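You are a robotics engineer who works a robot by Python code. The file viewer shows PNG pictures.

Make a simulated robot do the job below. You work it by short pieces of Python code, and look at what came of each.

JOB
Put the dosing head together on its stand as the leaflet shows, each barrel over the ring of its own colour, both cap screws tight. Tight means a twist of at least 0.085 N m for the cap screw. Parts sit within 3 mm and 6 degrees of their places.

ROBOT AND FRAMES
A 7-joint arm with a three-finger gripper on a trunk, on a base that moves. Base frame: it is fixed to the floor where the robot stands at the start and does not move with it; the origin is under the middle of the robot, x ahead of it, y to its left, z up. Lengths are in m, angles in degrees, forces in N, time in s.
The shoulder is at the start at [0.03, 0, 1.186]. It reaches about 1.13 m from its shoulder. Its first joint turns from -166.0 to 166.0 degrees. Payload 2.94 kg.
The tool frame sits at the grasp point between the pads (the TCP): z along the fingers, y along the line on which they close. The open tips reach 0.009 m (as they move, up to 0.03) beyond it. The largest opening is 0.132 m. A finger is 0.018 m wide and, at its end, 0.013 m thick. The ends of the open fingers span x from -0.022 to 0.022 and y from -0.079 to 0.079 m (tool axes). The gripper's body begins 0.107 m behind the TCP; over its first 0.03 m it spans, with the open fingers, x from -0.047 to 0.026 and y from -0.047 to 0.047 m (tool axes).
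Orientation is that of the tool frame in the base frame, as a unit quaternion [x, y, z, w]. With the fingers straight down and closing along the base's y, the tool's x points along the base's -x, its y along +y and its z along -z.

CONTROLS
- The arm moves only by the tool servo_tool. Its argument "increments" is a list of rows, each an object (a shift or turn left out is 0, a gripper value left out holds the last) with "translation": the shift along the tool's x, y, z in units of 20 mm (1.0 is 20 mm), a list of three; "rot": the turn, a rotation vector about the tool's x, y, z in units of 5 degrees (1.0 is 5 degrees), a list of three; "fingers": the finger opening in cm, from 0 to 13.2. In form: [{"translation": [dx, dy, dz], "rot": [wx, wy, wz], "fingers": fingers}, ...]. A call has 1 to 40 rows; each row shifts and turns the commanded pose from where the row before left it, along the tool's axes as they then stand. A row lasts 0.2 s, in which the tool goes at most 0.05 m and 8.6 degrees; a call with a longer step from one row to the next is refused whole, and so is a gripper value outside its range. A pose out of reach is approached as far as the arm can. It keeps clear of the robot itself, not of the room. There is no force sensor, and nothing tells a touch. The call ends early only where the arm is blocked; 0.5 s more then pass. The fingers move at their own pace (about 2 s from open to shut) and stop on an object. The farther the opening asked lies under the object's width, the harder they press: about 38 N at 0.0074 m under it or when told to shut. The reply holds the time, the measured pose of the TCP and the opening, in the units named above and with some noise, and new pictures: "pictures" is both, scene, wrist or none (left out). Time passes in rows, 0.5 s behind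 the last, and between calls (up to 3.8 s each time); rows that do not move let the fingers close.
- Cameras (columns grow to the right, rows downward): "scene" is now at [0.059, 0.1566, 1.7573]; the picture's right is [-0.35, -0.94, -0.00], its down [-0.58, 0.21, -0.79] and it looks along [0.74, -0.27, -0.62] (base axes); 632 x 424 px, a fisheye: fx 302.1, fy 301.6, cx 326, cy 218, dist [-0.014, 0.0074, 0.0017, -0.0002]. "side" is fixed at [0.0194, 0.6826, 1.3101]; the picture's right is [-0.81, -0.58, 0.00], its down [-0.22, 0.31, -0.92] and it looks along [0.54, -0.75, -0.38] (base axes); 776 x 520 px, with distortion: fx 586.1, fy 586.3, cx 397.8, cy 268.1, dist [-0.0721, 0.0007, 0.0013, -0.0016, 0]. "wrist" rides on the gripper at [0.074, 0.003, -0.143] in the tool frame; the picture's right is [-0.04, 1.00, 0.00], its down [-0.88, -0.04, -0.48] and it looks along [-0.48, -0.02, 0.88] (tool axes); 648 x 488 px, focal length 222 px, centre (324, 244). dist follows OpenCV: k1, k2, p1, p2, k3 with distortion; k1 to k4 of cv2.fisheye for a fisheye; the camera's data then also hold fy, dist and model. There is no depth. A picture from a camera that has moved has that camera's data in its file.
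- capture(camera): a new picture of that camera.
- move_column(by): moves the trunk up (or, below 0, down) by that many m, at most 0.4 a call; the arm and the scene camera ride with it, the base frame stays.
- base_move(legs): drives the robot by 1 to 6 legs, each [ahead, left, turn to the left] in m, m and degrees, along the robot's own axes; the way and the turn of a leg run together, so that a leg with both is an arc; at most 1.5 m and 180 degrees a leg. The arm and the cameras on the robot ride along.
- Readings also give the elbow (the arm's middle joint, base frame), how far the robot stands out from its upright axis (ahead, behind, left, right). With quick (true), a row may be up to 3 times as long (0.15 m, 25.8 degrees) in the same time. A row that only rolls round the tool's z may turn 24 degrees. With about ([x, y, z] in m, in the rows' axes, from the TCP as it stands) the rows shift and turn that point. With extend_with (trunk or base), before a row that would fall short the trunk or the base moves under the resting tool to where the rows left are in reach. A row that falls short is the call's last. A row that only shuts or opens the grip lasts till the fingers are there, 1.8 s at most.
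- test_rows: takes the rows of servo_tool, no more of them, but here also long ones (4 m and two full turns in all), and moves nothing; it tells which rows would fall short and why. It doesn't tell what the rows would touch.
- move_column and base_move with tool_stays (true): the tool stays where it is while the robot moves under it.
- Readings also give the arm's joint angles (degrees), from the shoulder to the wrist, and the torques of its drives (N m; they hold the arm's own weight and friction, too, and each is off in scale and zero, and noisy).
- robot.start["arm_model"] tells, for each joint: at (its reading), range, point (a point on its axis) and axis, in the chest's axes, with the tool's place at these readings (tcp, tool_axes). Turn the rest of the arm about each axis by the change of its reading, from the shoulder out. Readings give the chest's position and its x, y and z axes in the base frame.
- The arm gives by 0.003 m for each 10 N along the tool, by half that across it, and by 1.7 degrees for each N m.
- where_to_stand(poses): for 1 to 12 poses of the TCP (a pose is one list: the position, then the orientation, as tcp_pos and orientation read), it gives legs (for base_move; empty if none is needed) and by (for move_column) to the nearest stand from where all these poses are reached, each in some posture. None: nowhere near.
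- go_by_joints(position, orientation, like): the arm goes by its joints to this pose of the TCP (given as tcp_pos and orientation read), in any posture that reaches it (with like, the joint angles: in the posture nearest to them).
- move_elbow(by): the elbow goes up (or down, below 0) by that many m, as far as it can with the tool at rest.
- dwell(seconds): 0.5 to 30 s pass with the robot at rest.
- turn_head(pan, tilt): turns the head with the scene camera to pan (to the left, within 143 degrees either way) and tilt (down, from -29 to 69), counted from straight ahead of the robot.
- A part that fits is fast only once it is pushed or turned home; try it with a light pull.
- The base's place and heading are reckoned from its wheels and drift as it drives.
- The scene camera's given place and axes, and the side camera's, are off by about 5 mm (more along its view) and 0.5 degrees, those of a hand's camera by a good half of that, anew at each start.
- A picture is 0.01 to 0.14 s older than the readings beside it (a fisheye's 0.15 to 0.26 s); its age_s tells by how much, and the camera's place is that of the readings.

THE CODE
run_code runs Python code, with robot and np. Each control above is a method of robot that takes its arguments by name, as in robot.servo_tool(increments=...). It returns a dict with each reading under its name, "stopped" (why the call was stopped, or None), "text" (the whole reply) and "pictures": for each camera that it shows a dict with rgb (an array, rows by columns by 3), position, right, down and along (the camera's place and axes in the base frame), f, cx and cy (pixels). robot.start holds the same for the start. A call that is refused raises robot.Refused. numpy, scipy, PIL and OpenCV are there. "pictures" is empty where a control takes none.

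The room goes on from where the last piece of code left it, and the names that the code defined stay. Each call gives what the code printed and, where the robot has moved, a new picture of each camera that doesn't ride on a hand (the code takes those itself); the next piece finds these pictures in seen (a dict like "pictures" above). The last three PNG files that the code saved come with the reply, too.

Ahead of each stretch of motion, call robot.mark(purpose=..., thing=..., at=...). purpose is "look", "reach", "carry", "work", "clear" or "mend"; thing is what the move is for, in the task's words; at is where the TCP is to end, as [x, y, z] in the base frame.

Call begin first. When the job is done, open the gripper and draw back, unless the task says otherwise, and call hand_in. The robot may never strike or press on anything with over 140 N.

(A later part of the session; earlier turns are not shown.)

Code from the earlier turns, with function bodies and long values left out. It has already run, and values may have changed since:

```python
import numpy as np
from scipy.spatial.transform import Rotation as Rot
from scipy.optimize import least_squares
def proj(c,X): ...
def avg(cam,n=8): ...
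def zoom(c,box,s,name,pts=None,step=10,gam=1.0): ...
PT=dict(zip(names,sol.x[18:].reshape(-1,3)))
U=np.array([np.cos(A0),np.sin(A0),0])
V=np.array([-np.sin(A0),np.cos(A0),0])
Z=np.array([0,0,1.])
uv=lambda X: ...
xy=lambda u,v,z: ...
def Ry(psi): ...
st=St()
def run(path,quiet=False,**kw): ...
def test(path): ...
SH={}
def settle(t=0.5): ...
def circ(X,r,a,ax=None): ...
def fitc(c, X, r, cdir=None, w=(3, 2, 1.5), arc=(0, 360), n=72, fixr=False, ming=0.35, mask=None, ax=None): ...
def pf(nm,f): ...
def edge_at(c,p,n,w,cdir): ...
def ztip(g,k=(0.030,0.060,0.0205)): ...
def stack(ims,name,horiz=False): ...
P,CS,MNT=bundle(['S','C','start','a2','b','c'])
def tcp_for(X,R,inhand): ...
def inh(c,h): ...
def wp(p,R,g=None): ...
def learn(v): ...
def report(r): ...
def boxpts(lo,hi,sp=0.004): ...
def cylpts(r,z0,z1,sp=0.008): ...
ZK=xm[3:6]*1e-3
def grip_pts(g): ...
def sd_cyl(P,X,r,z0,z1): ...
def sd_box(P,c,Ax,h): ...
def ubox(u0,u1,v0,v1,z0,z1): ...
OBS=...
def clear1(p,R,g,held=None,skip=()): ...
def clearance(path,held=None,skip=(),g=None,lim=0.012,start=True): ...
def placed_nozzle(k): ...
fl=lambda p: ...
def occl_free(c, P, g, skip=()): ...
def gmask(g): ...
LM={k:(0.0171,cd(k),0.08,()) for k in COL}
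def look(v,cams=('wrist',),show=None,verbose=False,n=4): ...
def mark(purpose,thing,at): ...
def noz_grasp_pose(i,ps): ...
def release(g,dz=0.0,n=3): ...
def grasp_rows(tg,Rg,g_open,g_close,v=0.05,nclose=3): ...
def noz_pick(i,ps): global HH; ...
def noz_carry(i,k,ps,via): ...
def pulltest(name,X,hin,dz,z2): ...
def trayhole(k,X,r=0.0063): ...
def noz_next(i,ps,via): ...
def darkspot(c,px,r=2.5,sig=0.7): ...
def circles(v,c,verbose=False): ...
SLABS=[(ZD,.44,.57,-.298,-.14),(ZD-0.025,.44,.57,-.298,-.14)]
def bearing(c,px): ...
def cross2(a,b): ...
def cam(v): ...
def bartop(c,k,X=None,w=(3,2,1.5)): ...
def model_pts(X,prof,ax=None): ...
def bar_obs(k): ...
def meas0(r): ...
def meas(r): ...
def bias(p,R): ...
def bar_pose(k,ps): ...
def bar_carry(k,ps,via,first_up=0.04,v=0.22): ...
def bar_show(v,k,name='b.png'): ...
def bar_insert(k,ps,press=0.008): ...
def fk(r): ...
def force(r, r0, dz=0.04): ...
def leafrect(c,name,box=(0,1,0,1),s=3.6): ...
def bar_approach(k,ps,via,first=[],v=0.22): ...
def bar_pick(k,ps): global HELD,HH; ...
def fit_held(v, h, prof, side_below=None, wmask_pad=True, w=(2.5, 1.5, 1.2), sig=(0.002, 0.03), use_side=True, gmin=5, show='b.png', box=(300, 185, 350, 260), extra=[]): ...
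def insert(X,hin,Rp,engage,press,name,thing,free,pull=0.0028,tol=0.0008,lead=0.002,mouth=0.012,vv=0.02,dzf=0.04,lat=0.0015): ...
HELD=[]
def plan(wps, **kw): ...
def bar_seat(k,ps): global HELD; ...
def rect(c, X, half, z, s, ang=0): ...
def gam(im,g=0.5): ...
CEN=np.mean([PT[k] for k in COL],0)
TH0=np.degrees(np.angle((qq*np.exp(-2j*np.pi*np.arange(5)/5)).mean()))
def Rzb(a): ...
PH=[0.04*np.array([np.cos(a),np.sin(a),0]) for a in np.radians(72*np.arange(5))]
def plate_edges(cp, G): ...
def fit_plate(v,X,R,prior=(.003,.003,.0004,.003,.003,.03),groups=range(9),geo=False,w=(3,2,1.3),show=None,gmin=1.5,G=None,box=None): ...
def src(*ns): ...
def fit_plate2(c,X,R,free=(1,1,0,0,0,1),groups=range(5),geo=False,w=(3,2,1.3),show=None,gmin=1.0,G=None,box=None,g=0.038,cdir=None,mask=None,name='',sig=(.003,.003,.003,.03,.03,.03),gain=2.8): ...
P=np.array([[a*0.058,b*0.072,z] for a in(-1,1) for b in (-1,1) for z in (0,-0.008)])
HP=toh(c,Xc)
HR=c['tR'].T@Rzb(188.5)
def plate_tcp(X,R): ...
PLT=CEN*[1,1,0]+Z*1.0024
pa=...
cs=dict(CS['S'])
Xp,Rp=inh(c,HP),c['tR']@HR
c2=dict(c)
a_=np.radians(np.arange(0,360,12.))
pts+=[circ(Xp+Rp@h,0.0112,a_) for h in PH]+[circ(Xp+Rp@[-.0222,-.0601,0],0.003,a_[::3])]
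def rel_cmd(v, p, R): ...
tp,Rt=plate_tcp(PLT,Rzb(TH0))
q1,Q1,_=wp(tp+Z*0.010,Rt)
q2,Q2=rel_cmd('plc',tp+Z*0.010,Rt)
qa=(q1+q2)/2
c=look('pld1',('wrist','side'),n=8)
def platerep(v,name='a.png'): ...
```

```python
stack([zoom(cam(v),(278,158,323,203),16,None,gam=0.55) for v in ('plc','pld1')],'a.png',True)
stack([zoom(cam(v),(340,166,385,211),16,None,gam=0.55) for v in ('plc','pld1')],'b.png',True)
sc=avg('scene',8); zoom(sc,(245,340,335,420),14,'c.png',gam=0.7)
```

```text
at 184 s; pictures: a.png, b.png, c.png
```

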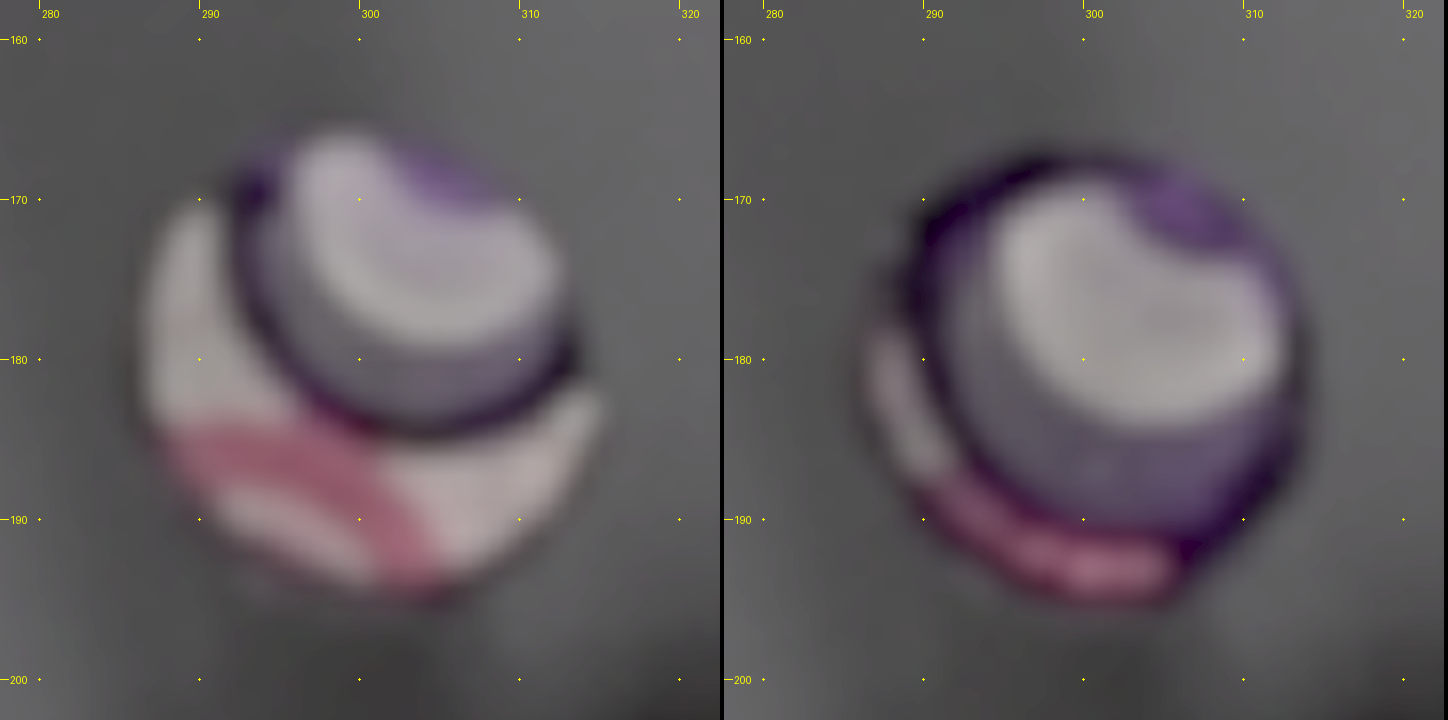

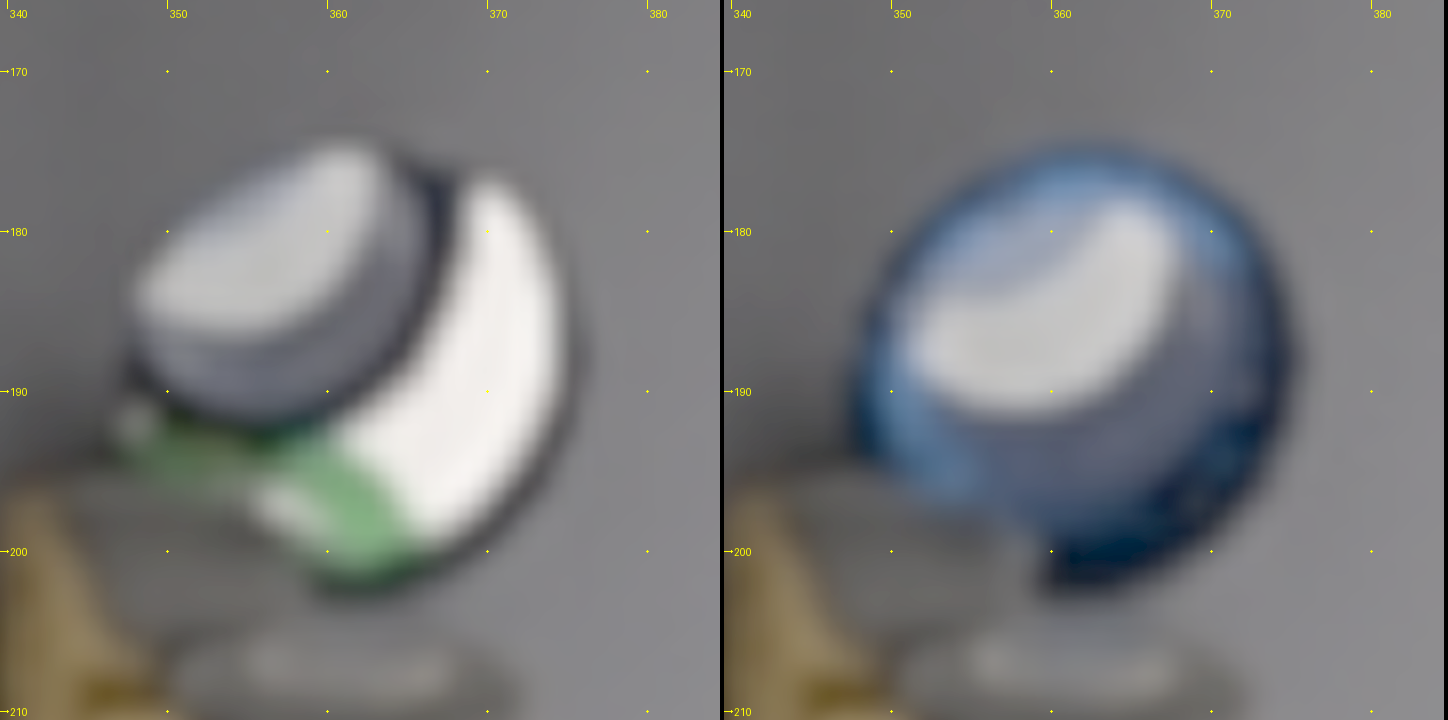

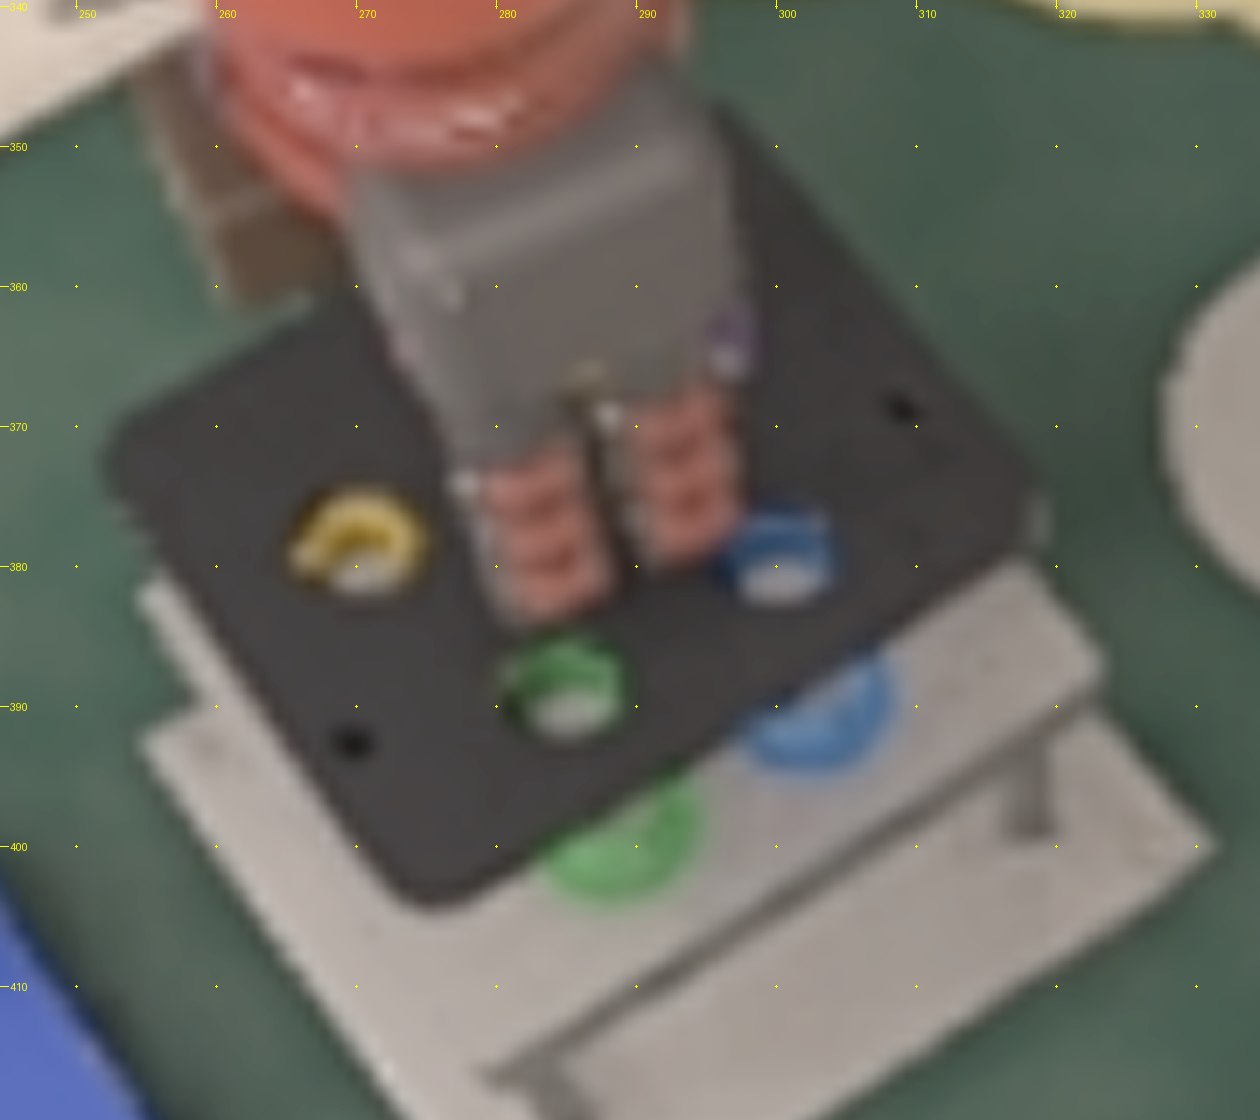

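```python
def fitline(c,A_,B_,w=(3,1.5),cdir=None,n=40,gmin=1):
    # horizontal edge from A_ to B_; returns the shifted ends
    s=np.linspace(0,1,n)
    for ww in w:
        P_=A_+np.outer(s,B_-A_); p=proj(c,P_); t=p[-1]-p[0]; t/=np.linalg.norm(t); nn=np.tile([t[1],-t[0]],(n,1)); e,g,ok=edge_at(c,p,nn,ww,cdir); ok&=g>gmin
        N=np.cross(Z,B_-A_); N/=np.linalg.norm(N)
        f=lambda x:np.sum((proj(c,P_[ok]+np.outer(x[0]*(1-s[ok])+x[1]*s[ok],N)*1e-3)-e[ok])*nn[ok],1)
        r=least_squares(f,[0,0],loss='cauchy',f_scale=0.2); A_,B_=A_+N*r.x[0]*1e-3,B_+N*r.x[1]*1e-3
    d=uv(B_-A_); return A_,B_,np.degrees(np.arctan2(d[1],d[0])),float(np.median(np.abs(r.fun))*1.48),e[ok]
for v in ('plc','pld1'):
    c=cam(v); Xp,Rp=inh(c,HP),c['tR']@HR; E=[]
    for nm,A_,B_ in [('plate near',Xp+Rp@[-.04,-.072,0],Xp+Rp@[.03,-.072,0]),('plate +u',Xp+Rp@[.058,-.058,0],Xp+Rp@[.058,-.005,0]),('plate -u',Xp+Rp@[-.058,-.058,0],Xp+Rp@[-.058,0.0,0]),('plate far',Xp+Rp@[-.02,.072,0],Xp+Rp@[.012,.072,0]),('base',xy(.435,-.309,.806),xy(.575,-.309,.806))]:
        A2,B2,an,rms,e=fitline(c,A_,B_); E+=list(e); print(v,nm,'%.2f'%an,'rms %.2f'%rms,np.round((A2-Xp)@Rp*1000,2),np.round((B2-Xp)@Rp*1000,2),np.round(uv((A2+B2)/2)*1000,2))
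    print('model ang %.2f'%np.degrees(np.arctan2(Rp[:,0]@V,Rp[:,0]@U)))
    for i in (3,4):
        f=fitc(c,Xp+Rp@PH[i],0.0112,None,arc=(0,360) if i==4 else [(-180,20)]); print(' hole',i,np.round((f['X']-Xp)@Rp*1000-PH[i]*1000,2),round(f['r']*1000,2),f['n'],round(f['rms'],2))
    f=fitc(c,Xp+Rp@[-.0222,-.0601,0],0.0041,(1,1,1),w=(2,1.5)); print(' screw',np.round((f['X']-Xp)@Rp*1000,2),round(f['r']*1000,2),f['n'],round(f['rms'],2))
    f=fitc(c,Xp+Rp@[0,0,0.02],0.005,(1,1,1),w=(2,1.5)); print(' bore',np.round((f['X']-Xp)@Rp*1000,2),round(f['r']*1000,2),f['n'],round(f['rms'],2))
    f=fitc(c,Xp+Rp@[0,0,0.02],0.013,(-1,-1,-1),w=(2,1.5)); print(' hub',np.round((f['X']-Xp)@Rp*1000,2),round(f['r']*1000,2),f['n'],round(f['rms'],2))
zoom(c,(220,80,420,310),5.5,'a.png',pts=E,gam=0.7)
for v in ('bvb','m0','bga','bgb','n4e','n4c','bvc'):
    try:
        A2,B2,an,rms,e=fitline(cam(v),xy(.435,-.309,.806),xy(.575,-.309,.806)); print(v,'base %.2f'%an,round(rms,2),np.round(uv((A2+B2)/2)*1000,2))
    except Exception as ex: pass
```

```text
plc plate near 0.04 rms 0.10 [-40.   -71.38   0.  ] [ 30.   -71.42   0.  ] [ 498.7  -289.45 1021.98]
plc plate +u 89.90 rms 0.08 [ 58.79 -58.     0.  ] [58.95 -5.    0.  ] [ 562.52 -249.47 1021.66]
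plc plate -u 90.11 rms 0.20 [-58.1 -58.   -0. ] [-58.13   0.    -0.  ] [ 445.54 -247.12 1022.16]
plc plate far 0.09 rms 0.13 [-20.    73.67   0.  ] [12.   73.67  0.  ] [ 499.52 -144.38 1021.8 ]
plc base 0.13 rms 0.11 [ -67.8   -90.31 -216.27] [  72.19  -90.17 -215.67] [ 505.   -308.54  806.  ]
model ang 0.07
 hole 3 [-0.17 -0.55 -0.  ] 9.78 27 0.24
 hole 4 [ 0.03 -0.17 -0.  ] 10.21 45 0.23
 screw [-21.75 -59.65   0.  ] 4.2 61 0.17
 bore [-0.05  0.45 20.  ] 5.72 72 0.1
 hub [-0.09 -0.26 20.  ] 12.43 47 0.14
pld1 plate near -0.09 rms 0.10 [-40.   -71.38  -0.  ] [ 30.   -71.47  -0.  ] [ 500.64 -289.79 1004.68]
pld1 plate +u 89.72 rms 0.08 [ 58.76 -58.    -0.  ] [59. -5. -0.] [ 564.53 -249.89 1004.95]
pld1 plate -u 90.09 rms 0.22 [-58.04 -58.     0.  ] [-58.15  -0.     0.  ] [ 447.56 -247.35 1004.72]
pld1 plate far 0.14 rms 0.10 [-20.    73.65  -0.01] [12.   73.74 -0.01] [ 501.69 -144.68 1005.17]
pld1 base 0.09 rms 0.13 [ -71.06  -90.98 -198.48] [  68.94  -90.7  -198.78] [ 505.   -308.53  806.  ]
model ang -0.02
 hole 3 [-0.84  1.34 -0.  ] 9.93 27 0.27
 hole 4 [-0.25  0.08  0.  ] 10.34 55 0.22
 screw [-22.01 -59.5   -0.  ] 4.13 72 0.17
 bore [-0.06  0.47 20.  ] 5.73 72 0.12
 hub [-0.1  -0.28 20.  ] 12.43 49 0.13
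bvb base -0.00 nan [ 505. -309.  806.]
m0 base -0.10 0.14 [ 505.   -307.68  806.  ]
bga base 0.00 0.16 [ 505.   -307.88  806.  ]
bgb base 0.12 0.13 [ 505.   -308.28  806.  ]
n4e base -0.58 0.42 [ 505.01 -306.04  806.  ]
n4c base 3.87 0.96 [ 505.03 -311.68  806.  ]
bvc base -0.62 1.1 [ 505.   -308.39  806.  ]
at 184 s; pictures: a.png
```

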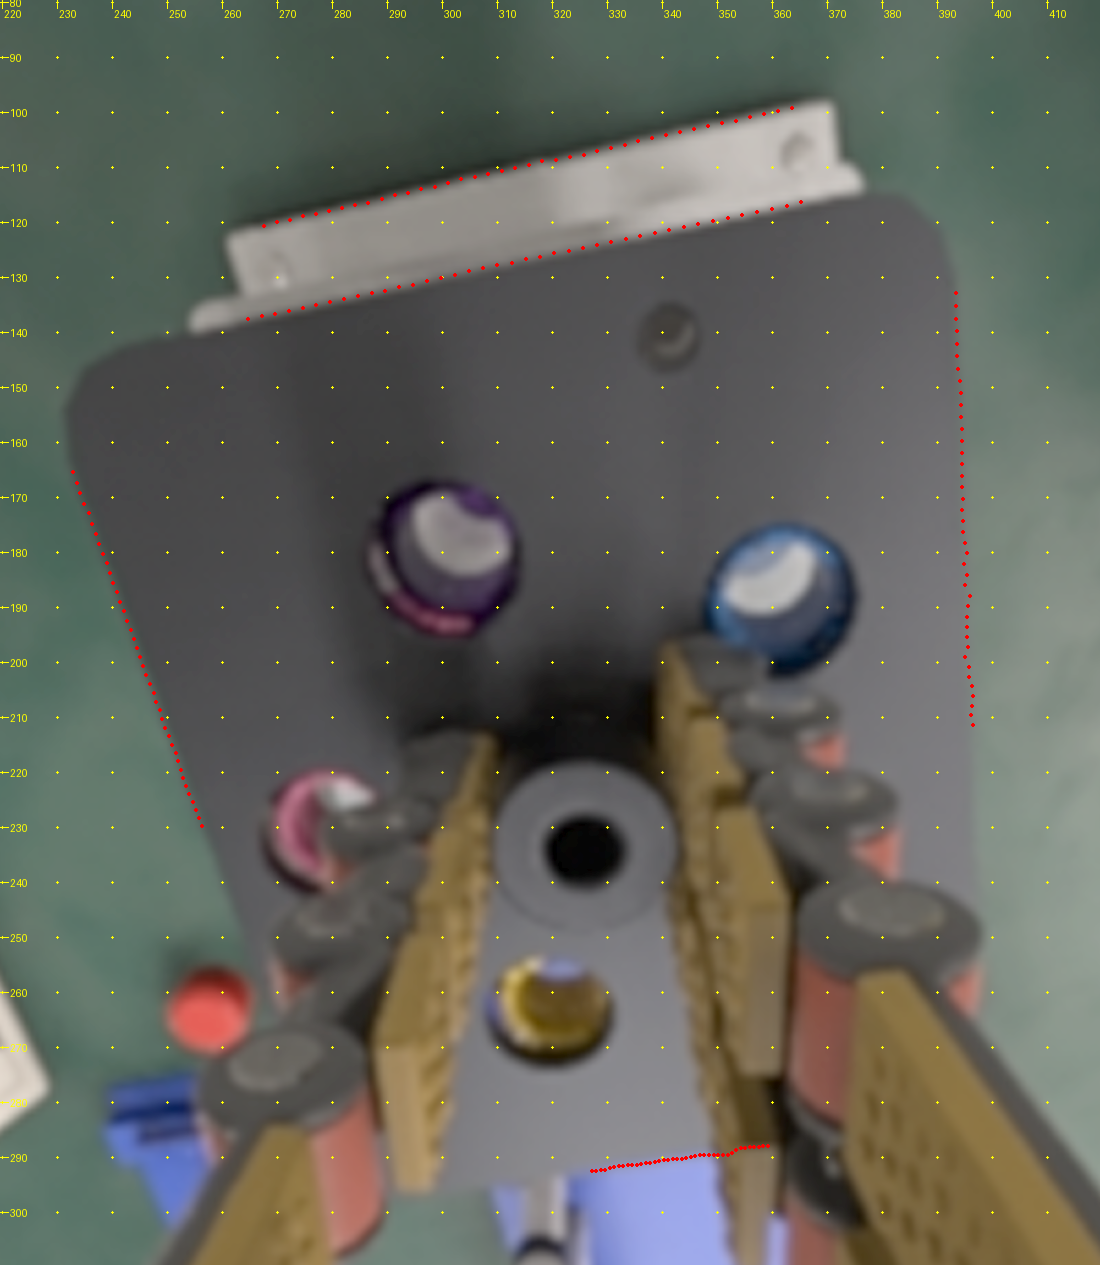

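```python
HP=HP+HR@np.array([0.0002,0.00045,0]); HR=HR@Rot.from_euler('z',-0.05,degrees=True).as_matrix()
Rn=Rot.from_euler('z',0.2,degrees=True).as_matrix()@st.R
q=st.p-U*0.001-V*0.0002
mark('work','top plate',tp); run(plan([(q-Z*0.001,Rn,None),(q-Z*0.0045,Rn,None)],v=0.015,blend=0.001))
c=look('pld2',('wrist','side'),n=8); platerep('pld2')
cs=dict(CS['S']); cs['rgb']=SH['pld2']['side']['rgb']; zoom(cs,(380,232,420,268),25,'b.png',gam=0.6,pts=proj(cs,np.concatenate([circ(PT['postL']*[1,1,0]+Z*1.0024,0.0041,a_),circ(PT['postL']-Z*0.02,0.0072,a_)])))
```

```text
t=185.0 uvz [ 505.9 -220.3 1033.4] err [ 2.  -0.9  0.9] rot [ 0.15 -0.04  0.15] gap 0.0252 q [-23.6, -12.3, 35.6, 117.3, 0.6, 39.0, -76.2] tq [0.18, -13.9, -18.58, -10.08, -0.04, 0.09, 0.07] 
loc pld2 [ 505.24 -220.05 1033.33] corr [-0.66  0.29 -0.07] [ 0.03  0.04 -0.03] sd [0.79 0.48 0.59] tilt [0.13 0.41] res 0.83
  seen ['dtop']
plate - place [ 0.5939 -0.246  -0.6869] ang 0.39 [ 0.003  -0.1783] force [ 0.6 -0.1  0.9]
at 185 s; pictures: scene, side, a.png, b.png
```

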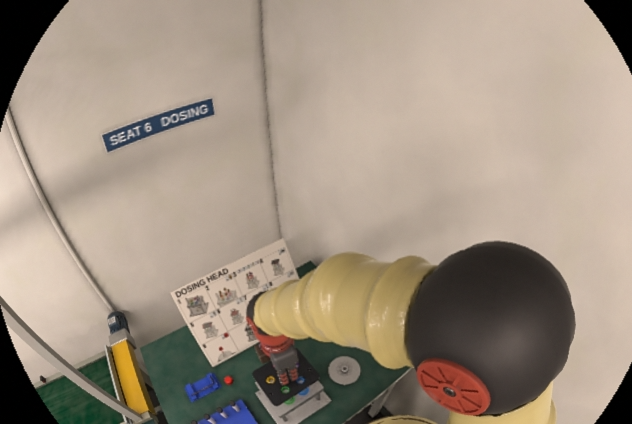

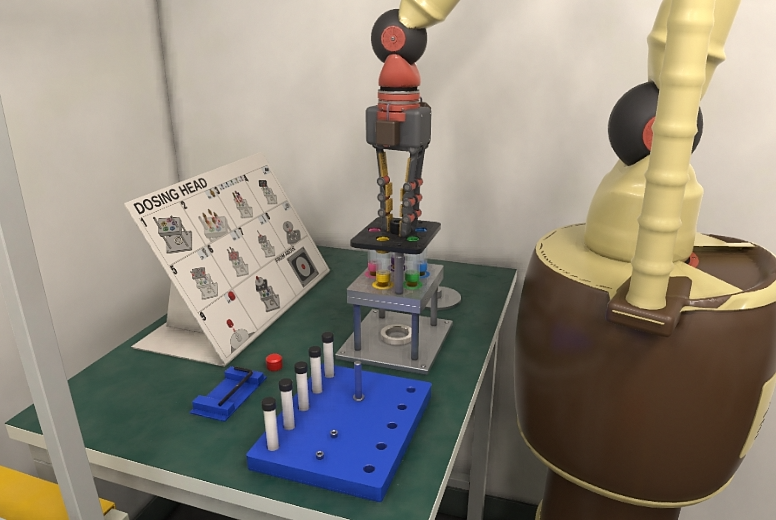

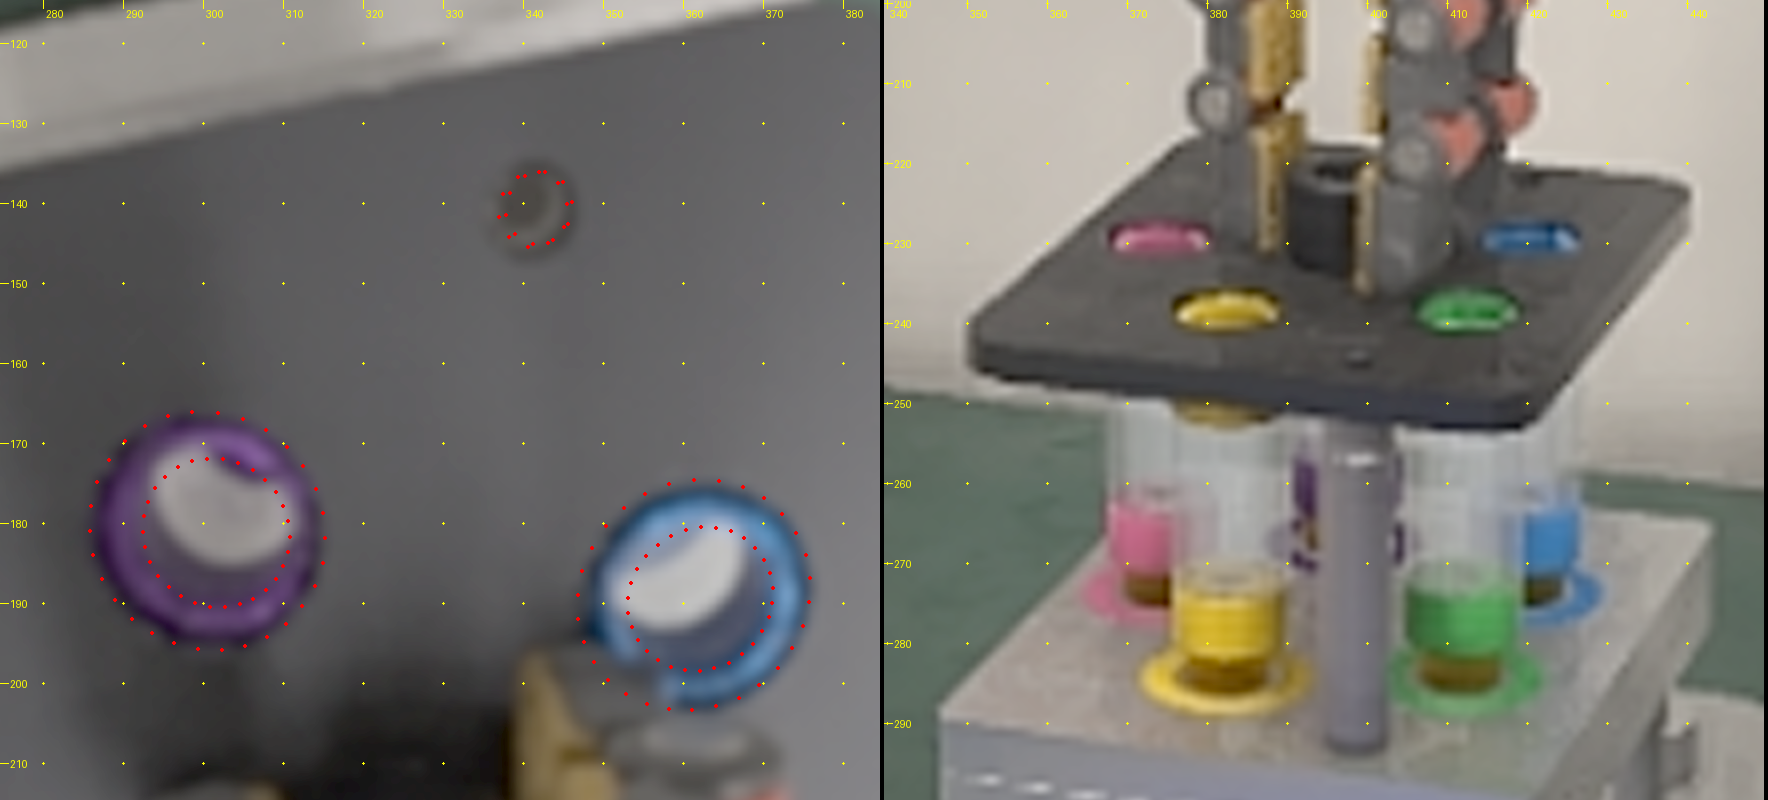

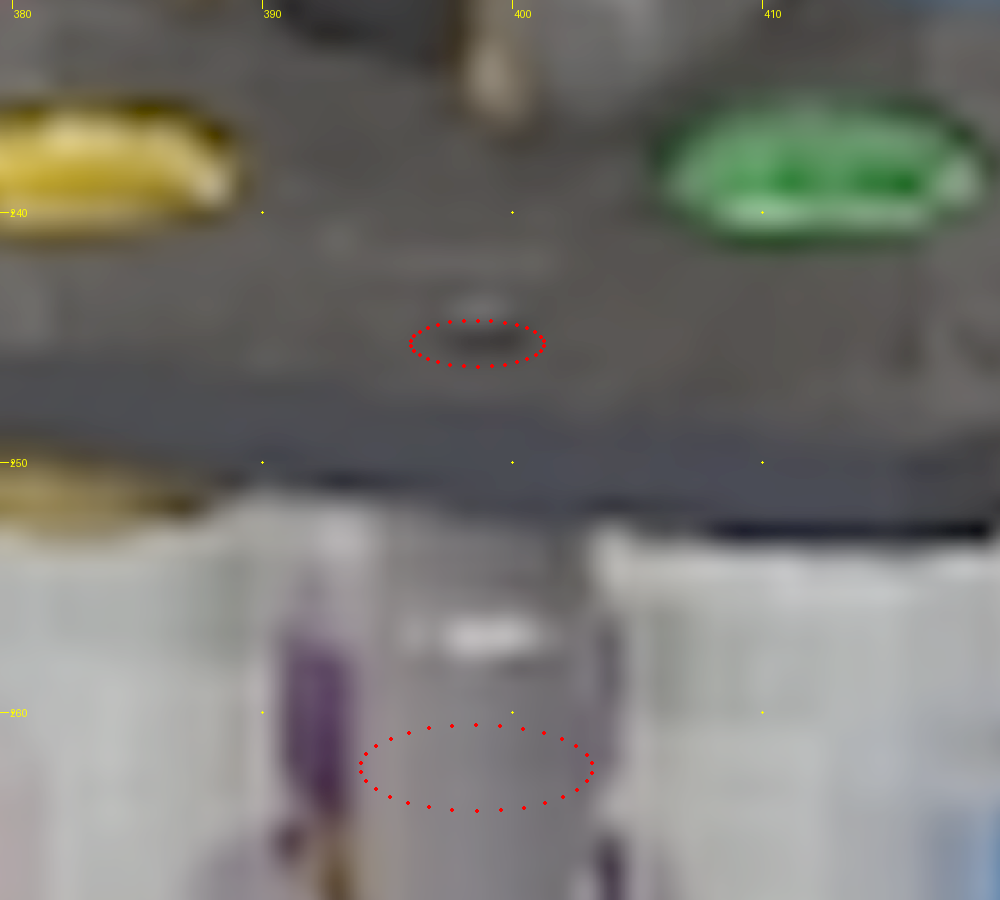

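```python
def plate_vs_stand(v):
    c=cam(v); Xp,Rp=inh(c,HP),c['tR']@HR; o=[]
    for nm,A_,B_ in [('near',Xp+Rp@[-.04,-.072,0],Xp+Rp@[.03,-.072,0]),('base',xy(.435,-.309,.806),xy(.575,-.309,.806))]:
        A2,B2,an,rms,e=fitline(c,A_,B_); print(v,nm,'%.2f'%an,'rms %.2f'%rms,np.round(uv((A2+B2)/2)*1000,2))
plate_vs_stand('pld2')
run(plan([(st.p-Z*0.005,None,None)],v=0.02))
c=look('pld3',('wrist','side'),n=8); platerep('pld3'); plate_vs_stand('pld3')
stack([zoom(cam(v),(329,129,353,153),22,None,gam=0.8) for v in ('pld1','pld2','pld3')],'b.png',True)
def sidecam(v): cs=dict(CS['S']); cs['rgb']=SH[v]['side']['rgb']; return cs
for v in ('pld1','pld2','pld3'):
    cs=sidecam(v); A2,B2,an,rms,e=fitline(cs,PLT+Rzb(TH0)@[.058,.055,0],PLT+Rzb(TH0)@[.058,-.03,0],w=(4,2)); print(v,e.mean(0),rms)
```

```text
pld2 near 0.42 rms 0.11 [ 500.7  -290.24 1001.49]
pld2 base -0.09 rms 0.11 [ 505.   -308.82  806.  ]
t=185.5 uvz [ 505.9 -220.3 1033.4] err [ 2.  -0.9  5.9] rot [0.19 0.12 0.15] gap 0.0252 q [-23.6, -12.1, 35.6, 117.1, 0.6, 39.1, -76.2] tq [-0.1, -9.98, -13.86, -7.02, 0.0, -0.38, 0.04] 
loc pld3 [ 505.26 -220.19 1033.36] corr [-0.64  0.15 -0.04] [ 0.01  0.04 -0.03] sd [0.7  0.44 0.59] tilt [-0.03  0.43] res 0.62
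  seen ['dtop']
plate - place [ 0.5204 -0.3701 -0.6493] ang 0.39 [ 0.1611 -0.201 ] force [-0.8 -0.6 13.4]
pld3 near 0.43 rms 0.08 [ 500.63 -290.38 1001.51]
pld3 base 0.03 rms 0.14 [ 505.   -308.68  806.  ]
pld1 [357.2751 230.2048] 0.052475003126225384
pld2 [360.5849 230.5308] 0.0690811510859482
pld3 [361.0148 230.5778] 0.05257821187702941
at 186 s; pictures: scene, side, a.png, b.png
```

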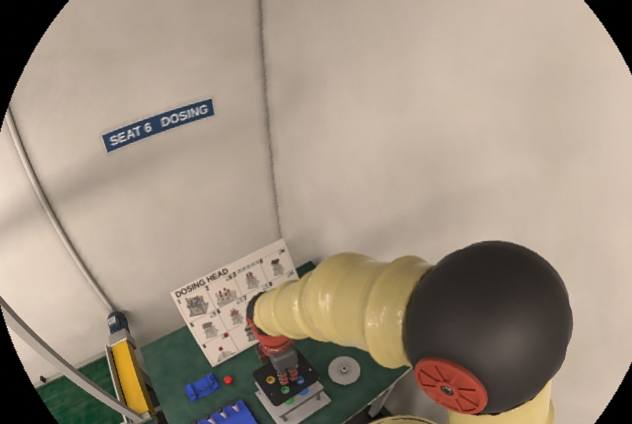

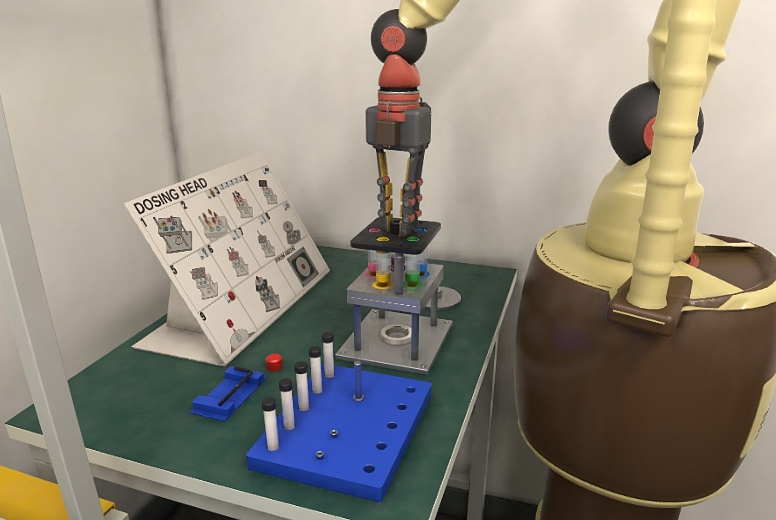

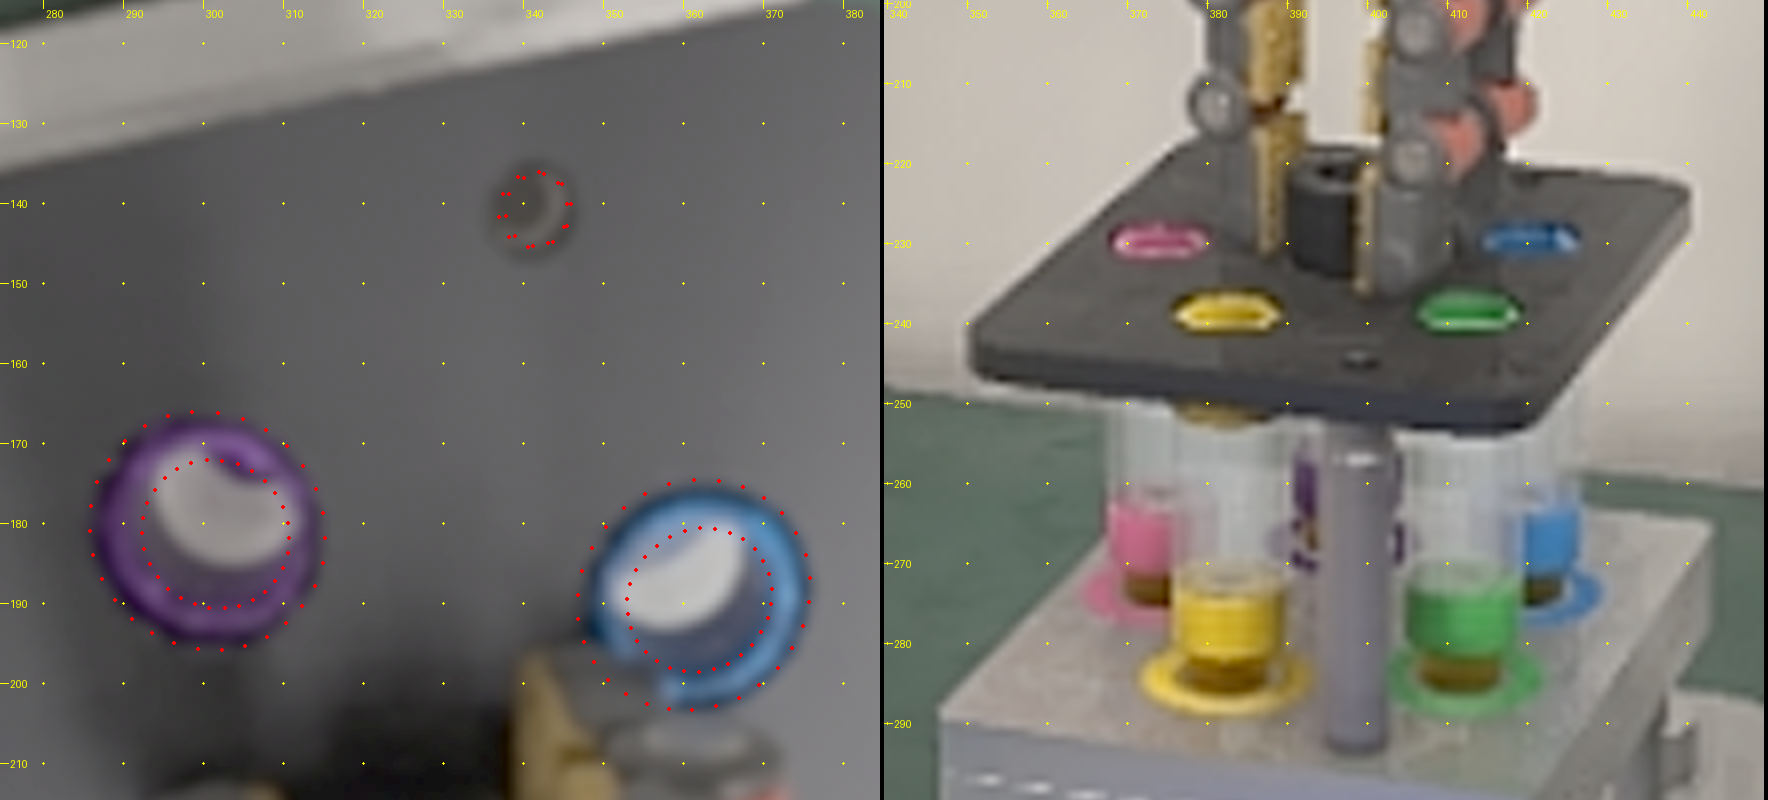

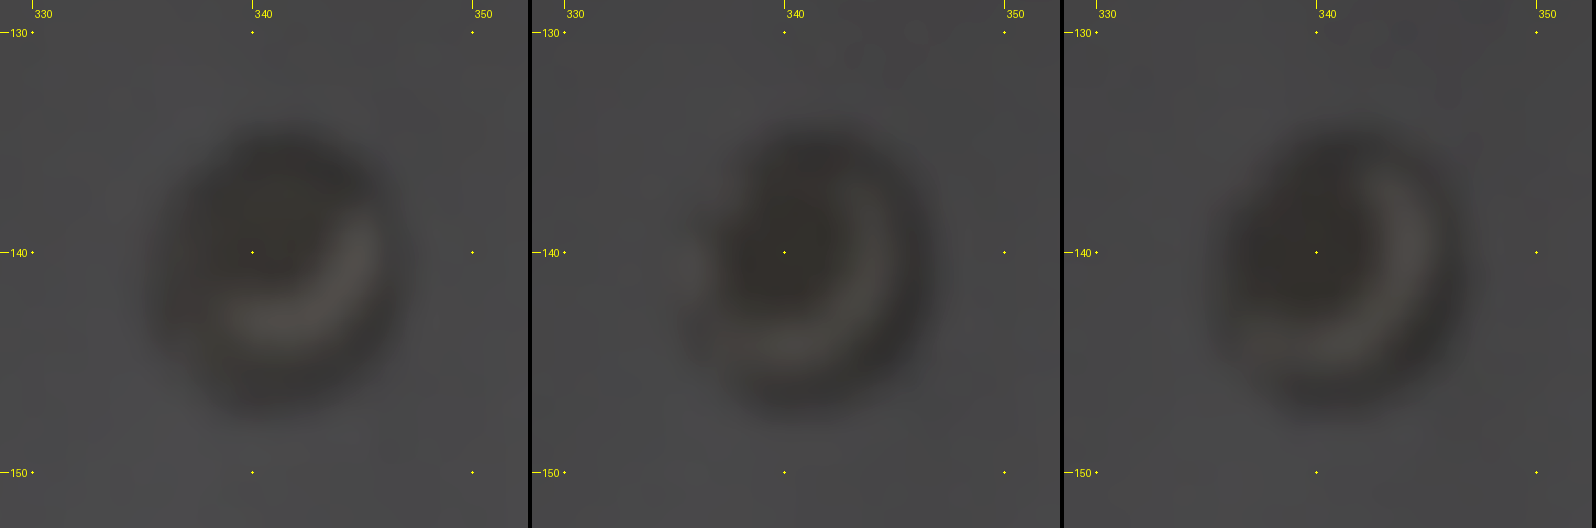

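```python
ZP=1.0020; PLC=CEN*[1,1,0]+Z*ZP
print(OBS['deck'])
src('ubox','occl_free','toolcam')
print({k:np.round(uv(PT[k])*1000,2) for k in ('s1','s2','sp','P1','P2','P3','P4','P5')}, OBS['s1'],OBS['P1'],OBS['sp'])
ims=[]
for v in SH:
    if v in CS and 'wrist' in SH[v]:
        cc=cam(v); p=proj(cc,PT['s1'])[0]; dd=np.linalg.norm(cc['position']-PT['s1'])
        if 20<p[0]<630 and 20<p[1]<370 and dd<0.27: print(v,np.round(p),np.round(dd,2),end='; ')
```

```text
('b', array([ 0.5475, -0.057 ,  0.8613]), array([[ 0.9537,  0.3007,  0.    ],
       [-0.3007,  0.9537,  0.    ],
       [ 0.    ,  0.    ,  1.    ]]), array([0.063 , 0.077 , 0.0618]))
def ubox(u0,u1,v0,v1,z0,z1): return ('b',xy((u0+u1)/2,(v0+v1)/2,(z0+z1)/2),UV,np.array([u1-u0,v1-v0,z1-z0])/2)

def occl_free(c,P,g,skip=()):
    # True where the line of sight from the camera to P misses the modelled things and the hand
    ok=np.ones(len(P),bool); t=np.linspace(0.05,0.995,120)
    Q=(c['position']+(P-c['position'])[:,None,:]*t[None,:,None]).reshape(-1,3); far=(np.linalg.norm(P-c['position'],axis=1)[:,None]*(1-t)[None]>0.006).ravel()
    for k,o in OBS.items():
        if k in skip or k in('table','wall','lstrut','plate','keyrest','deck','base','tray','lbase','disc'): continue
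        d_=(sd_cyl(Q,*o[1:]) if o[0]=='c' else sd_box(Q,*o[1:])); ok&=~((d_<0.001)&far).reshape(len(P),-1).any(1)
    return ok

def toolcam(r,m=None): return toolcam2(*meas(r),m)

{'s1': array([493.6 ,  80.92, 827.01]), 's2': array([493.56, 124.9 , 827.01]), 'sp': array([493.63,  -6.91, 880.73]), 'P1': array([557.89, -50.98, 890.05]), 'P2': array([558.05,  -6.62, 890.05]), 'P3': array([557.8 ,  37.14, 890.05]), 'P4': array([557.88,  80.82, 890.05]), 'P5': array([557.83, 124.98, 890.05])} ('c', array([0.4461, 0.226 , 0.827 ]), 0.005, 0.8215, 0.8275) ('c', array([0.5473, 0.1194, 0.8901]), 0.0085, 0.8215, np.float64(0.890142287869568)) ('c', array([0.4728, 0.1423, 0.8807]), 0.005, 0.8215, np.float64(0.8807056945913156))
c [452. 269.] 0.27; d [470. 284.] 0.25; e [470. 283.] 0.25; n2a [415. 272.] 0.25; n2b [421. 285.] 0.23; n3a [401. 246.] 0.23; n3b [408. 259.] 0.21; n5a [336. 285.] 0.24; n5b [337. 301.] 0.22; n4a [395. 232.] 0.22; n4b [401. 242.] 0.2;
at 186 s; pictures: none, as the robot has not moved
```

```python
for k in ('hp','hy','hg','hb','hv'): LM.pop(k,None)
for k in list(OBS):
    if k[:2] in('nh','ns','bh','bn'): OBS.pop(k)
OBS['plate']=ubox(0.4466,0.5626,-0.290,-0.146,0.925,ZP); OBS['platehub']=('c',PLC,0.013,ZP,ZP+0.02)
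SLABS.append((ZP,0.444,0.565,-0.292,-0.144)); HELD[:]=[]
Rs=Ry(160); hs=np.array([0,0.001,0.0232])
hov=tcp_for(PT['s1'],Rs,hs)+Z*0.018
pa0=plan([(st.p+Z*0.005,None,None)],v=0.05)+[(st.p+Z*0.005,st.R,3.6)]*3
p1=st.p+Z*0.005
pa=plan([(p1+Z*0.045,None,3.6),wp(xy(0.49,-0.06,1.06),Ry(120),3.6),wp(xy(0.49,0.06,0.97),Ry(152),1.6),wp(hov+Z*0.04,Rs,1.6),wp(hov,Rs,1.6)],v=0.22,w=40,blend=0.02,p0=p1,g0=3.6)
clearance(pa0+pa,lim=0.03); test(pa0+pa)
mark('clear','top plate',p1+Z*0.045); run(pa0,quiet=True)
mark('reach','cap screw',hov-Z*0.018); run(pa); settle()
c=look('s1a',('wrist','side'),show='a.png',verbose=True,n=8)
```

```text
clearance {'platehub': (np.float64(-4.9), 0), 'plate': (np.float64(0.3), 1), 's1': (np.float64(12.0), 18), 'tray': (np.float64(17.6), 18), 's2': (np.float64(19.5), 18), 'postL': (np.float64(29.8), 1)} rows 19
every row is in reach
t=190.5 uvz [495.7  81.3 868.3] err [ 1.8 -0.6  0.1] rot [-0.47  0.04  0.25] gap 0.0157 q [-60.7, 16.4, 41.1, 95.4, -0.4, 27.0, -116.2] tq [-0.07, -25.45, -20.4, -7.02, -0.12, -0.26, 0.13] 
t=191.0 uvz [495.9  81.5 868.2] err [ 1.9 -0.4 -0. ] rot [-0.36  0.    0.25] gap 0.0157 q [-60.7, 16.4, 41.1, 95.4, -0.4, 27.0, -116.2] tq [0.08, -25.41, -20.47, -7.15, -0.16, -0.2, 0.09] 
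s1 [493.59  80.97 827.01] r=4.94 rms=0.11 n=72 px=[326.31 219.53]
sp [494.42  -6.9  880.73] r=4.82 rms=0.23 n=49 px=[466.31 199.83]
Th1 [429.07 -51.19 820.5 ] r=6.33 rms=0.10 n=72 px=[486.1  226.61]
Th2 [428.78  -7.1  820.5 ] r=6.36 rms=0.14 n=72 px=[437.33 242.96]
loc s1a [494.96  81.82 867.25] corr [-0.92  0.36 -0.95] [ 0.02  0.   -0.1 ] sd [0.22 0.15 0.38] tilt [-0.   -0.34] res 0.41
  seen ['s1', 'Th1', 'Th2']
at 191 s; pictures: scene, side, a.png
```

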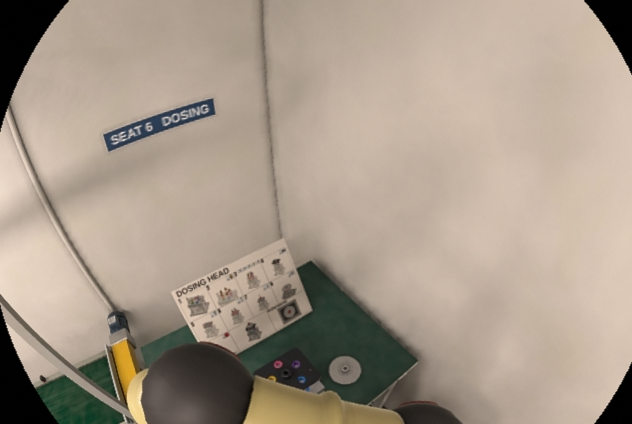

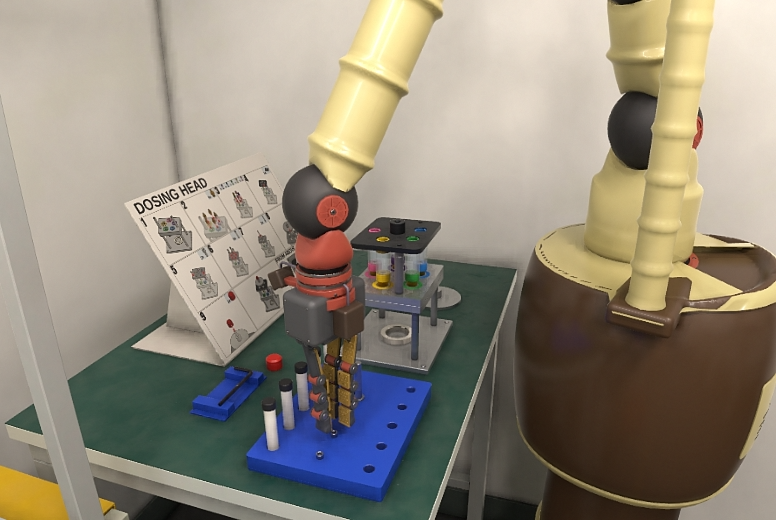

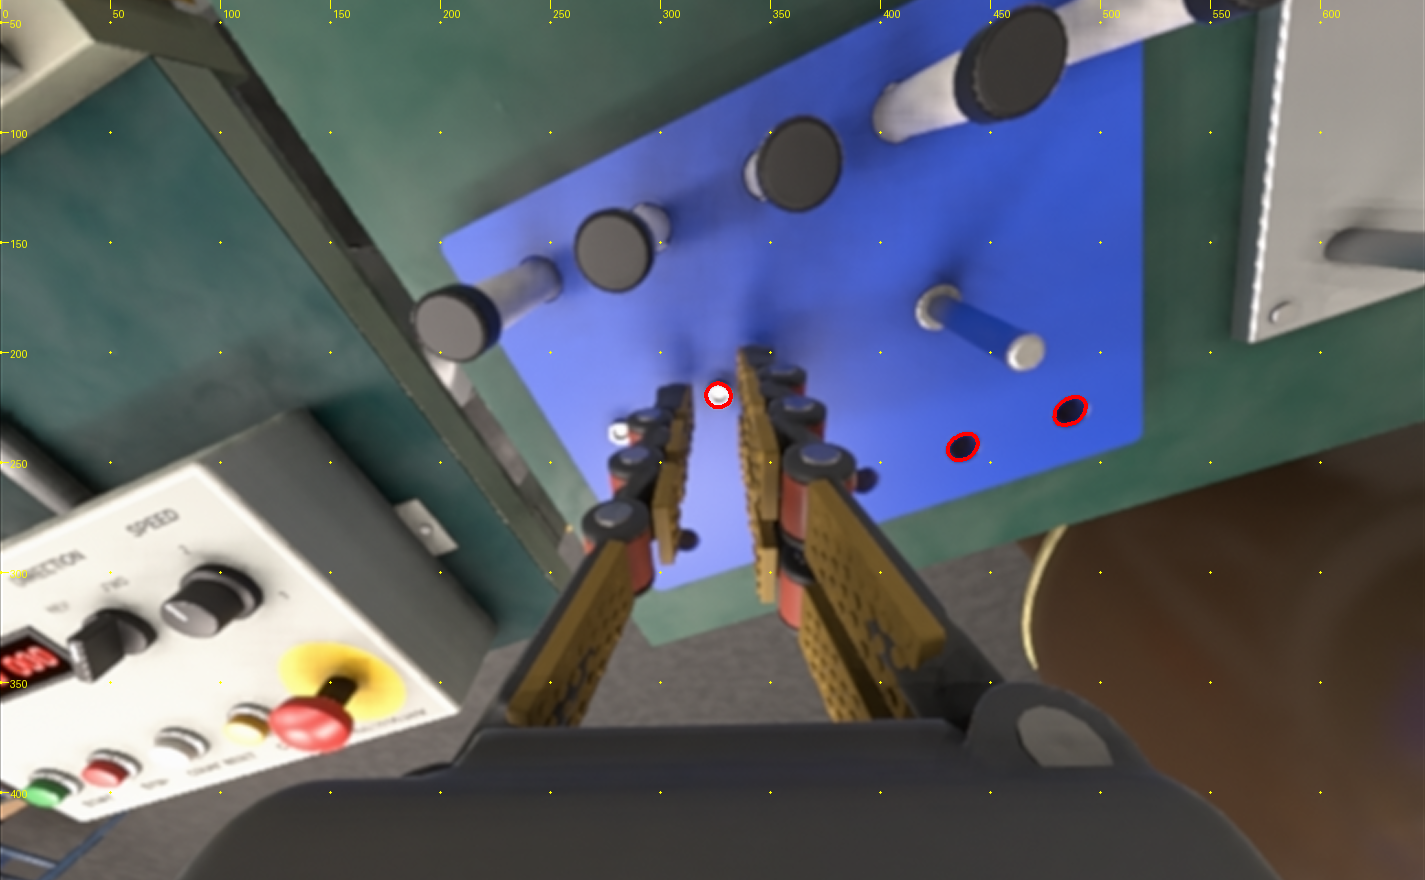

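```python
learn('s1a'); c=cam('s1a'); cs=sidecam('s1a')
g=0.0157; zt=ztip(g,ZK); Pt=np.array([[x,y,zt] for x in (-.022,-.004,.004,.022) for y in (g/2,g/2+.013)]+[[x,-y,zt] for x in (-.009,.009) for y in (g/2,g/2+.013)])
mp=np.concatenate([model_pts(PT[k],[(0.005,0),(0.005,-0.0055)])[::6] for k in('s1','s2')])
stack([zoom(c,(295,190,360,245),14,None,pts=proj(c,np.r_[c['tp']+Pt@c['tR'].T,mp])),zoom(cs,(305,405,365,465),14,None,pts=proj(cs,np.r_[c['tp']+Pt@c['tR'].T,mp]),gam=0.7)],'a.png',True)
stack([zoom(c,(295,190,360,245),14,None),zoom(cs,(305,405,365,465),14,None,gam=0.7)],'b.png',True)
for k in ('P2','P3','P4','P5'):
    f=fitc(c,PT[k],0.0085,None); pf(k,f)
print(ztip(0.008,ZK),zt)
```

```text
off [ 0.03  1.43 -1.09] [-0.34  0.03  0.51] pred [-0.99  1.46 -0.13]
P2 [558.77  -6.46 890.05] r=8.64 rms=0.20 n=51 px=[463.07  68.88]
P3 [558.56  37.61 890.05] r=8.73 rms=0.18 n=62 px=[362.98 115.14]
P4 [558.33  80.98 890.05] r=8.88 rms=0.28 n=61 px=[278.63 154.2 ]
P5 [557.94 125.47 890.05] r=7.67 rms=0.17 n=59 px=[203.91 189.16]
0.028262386241158836 0.029074143974628028
at 191 s; pictures: a.png, b.png
```

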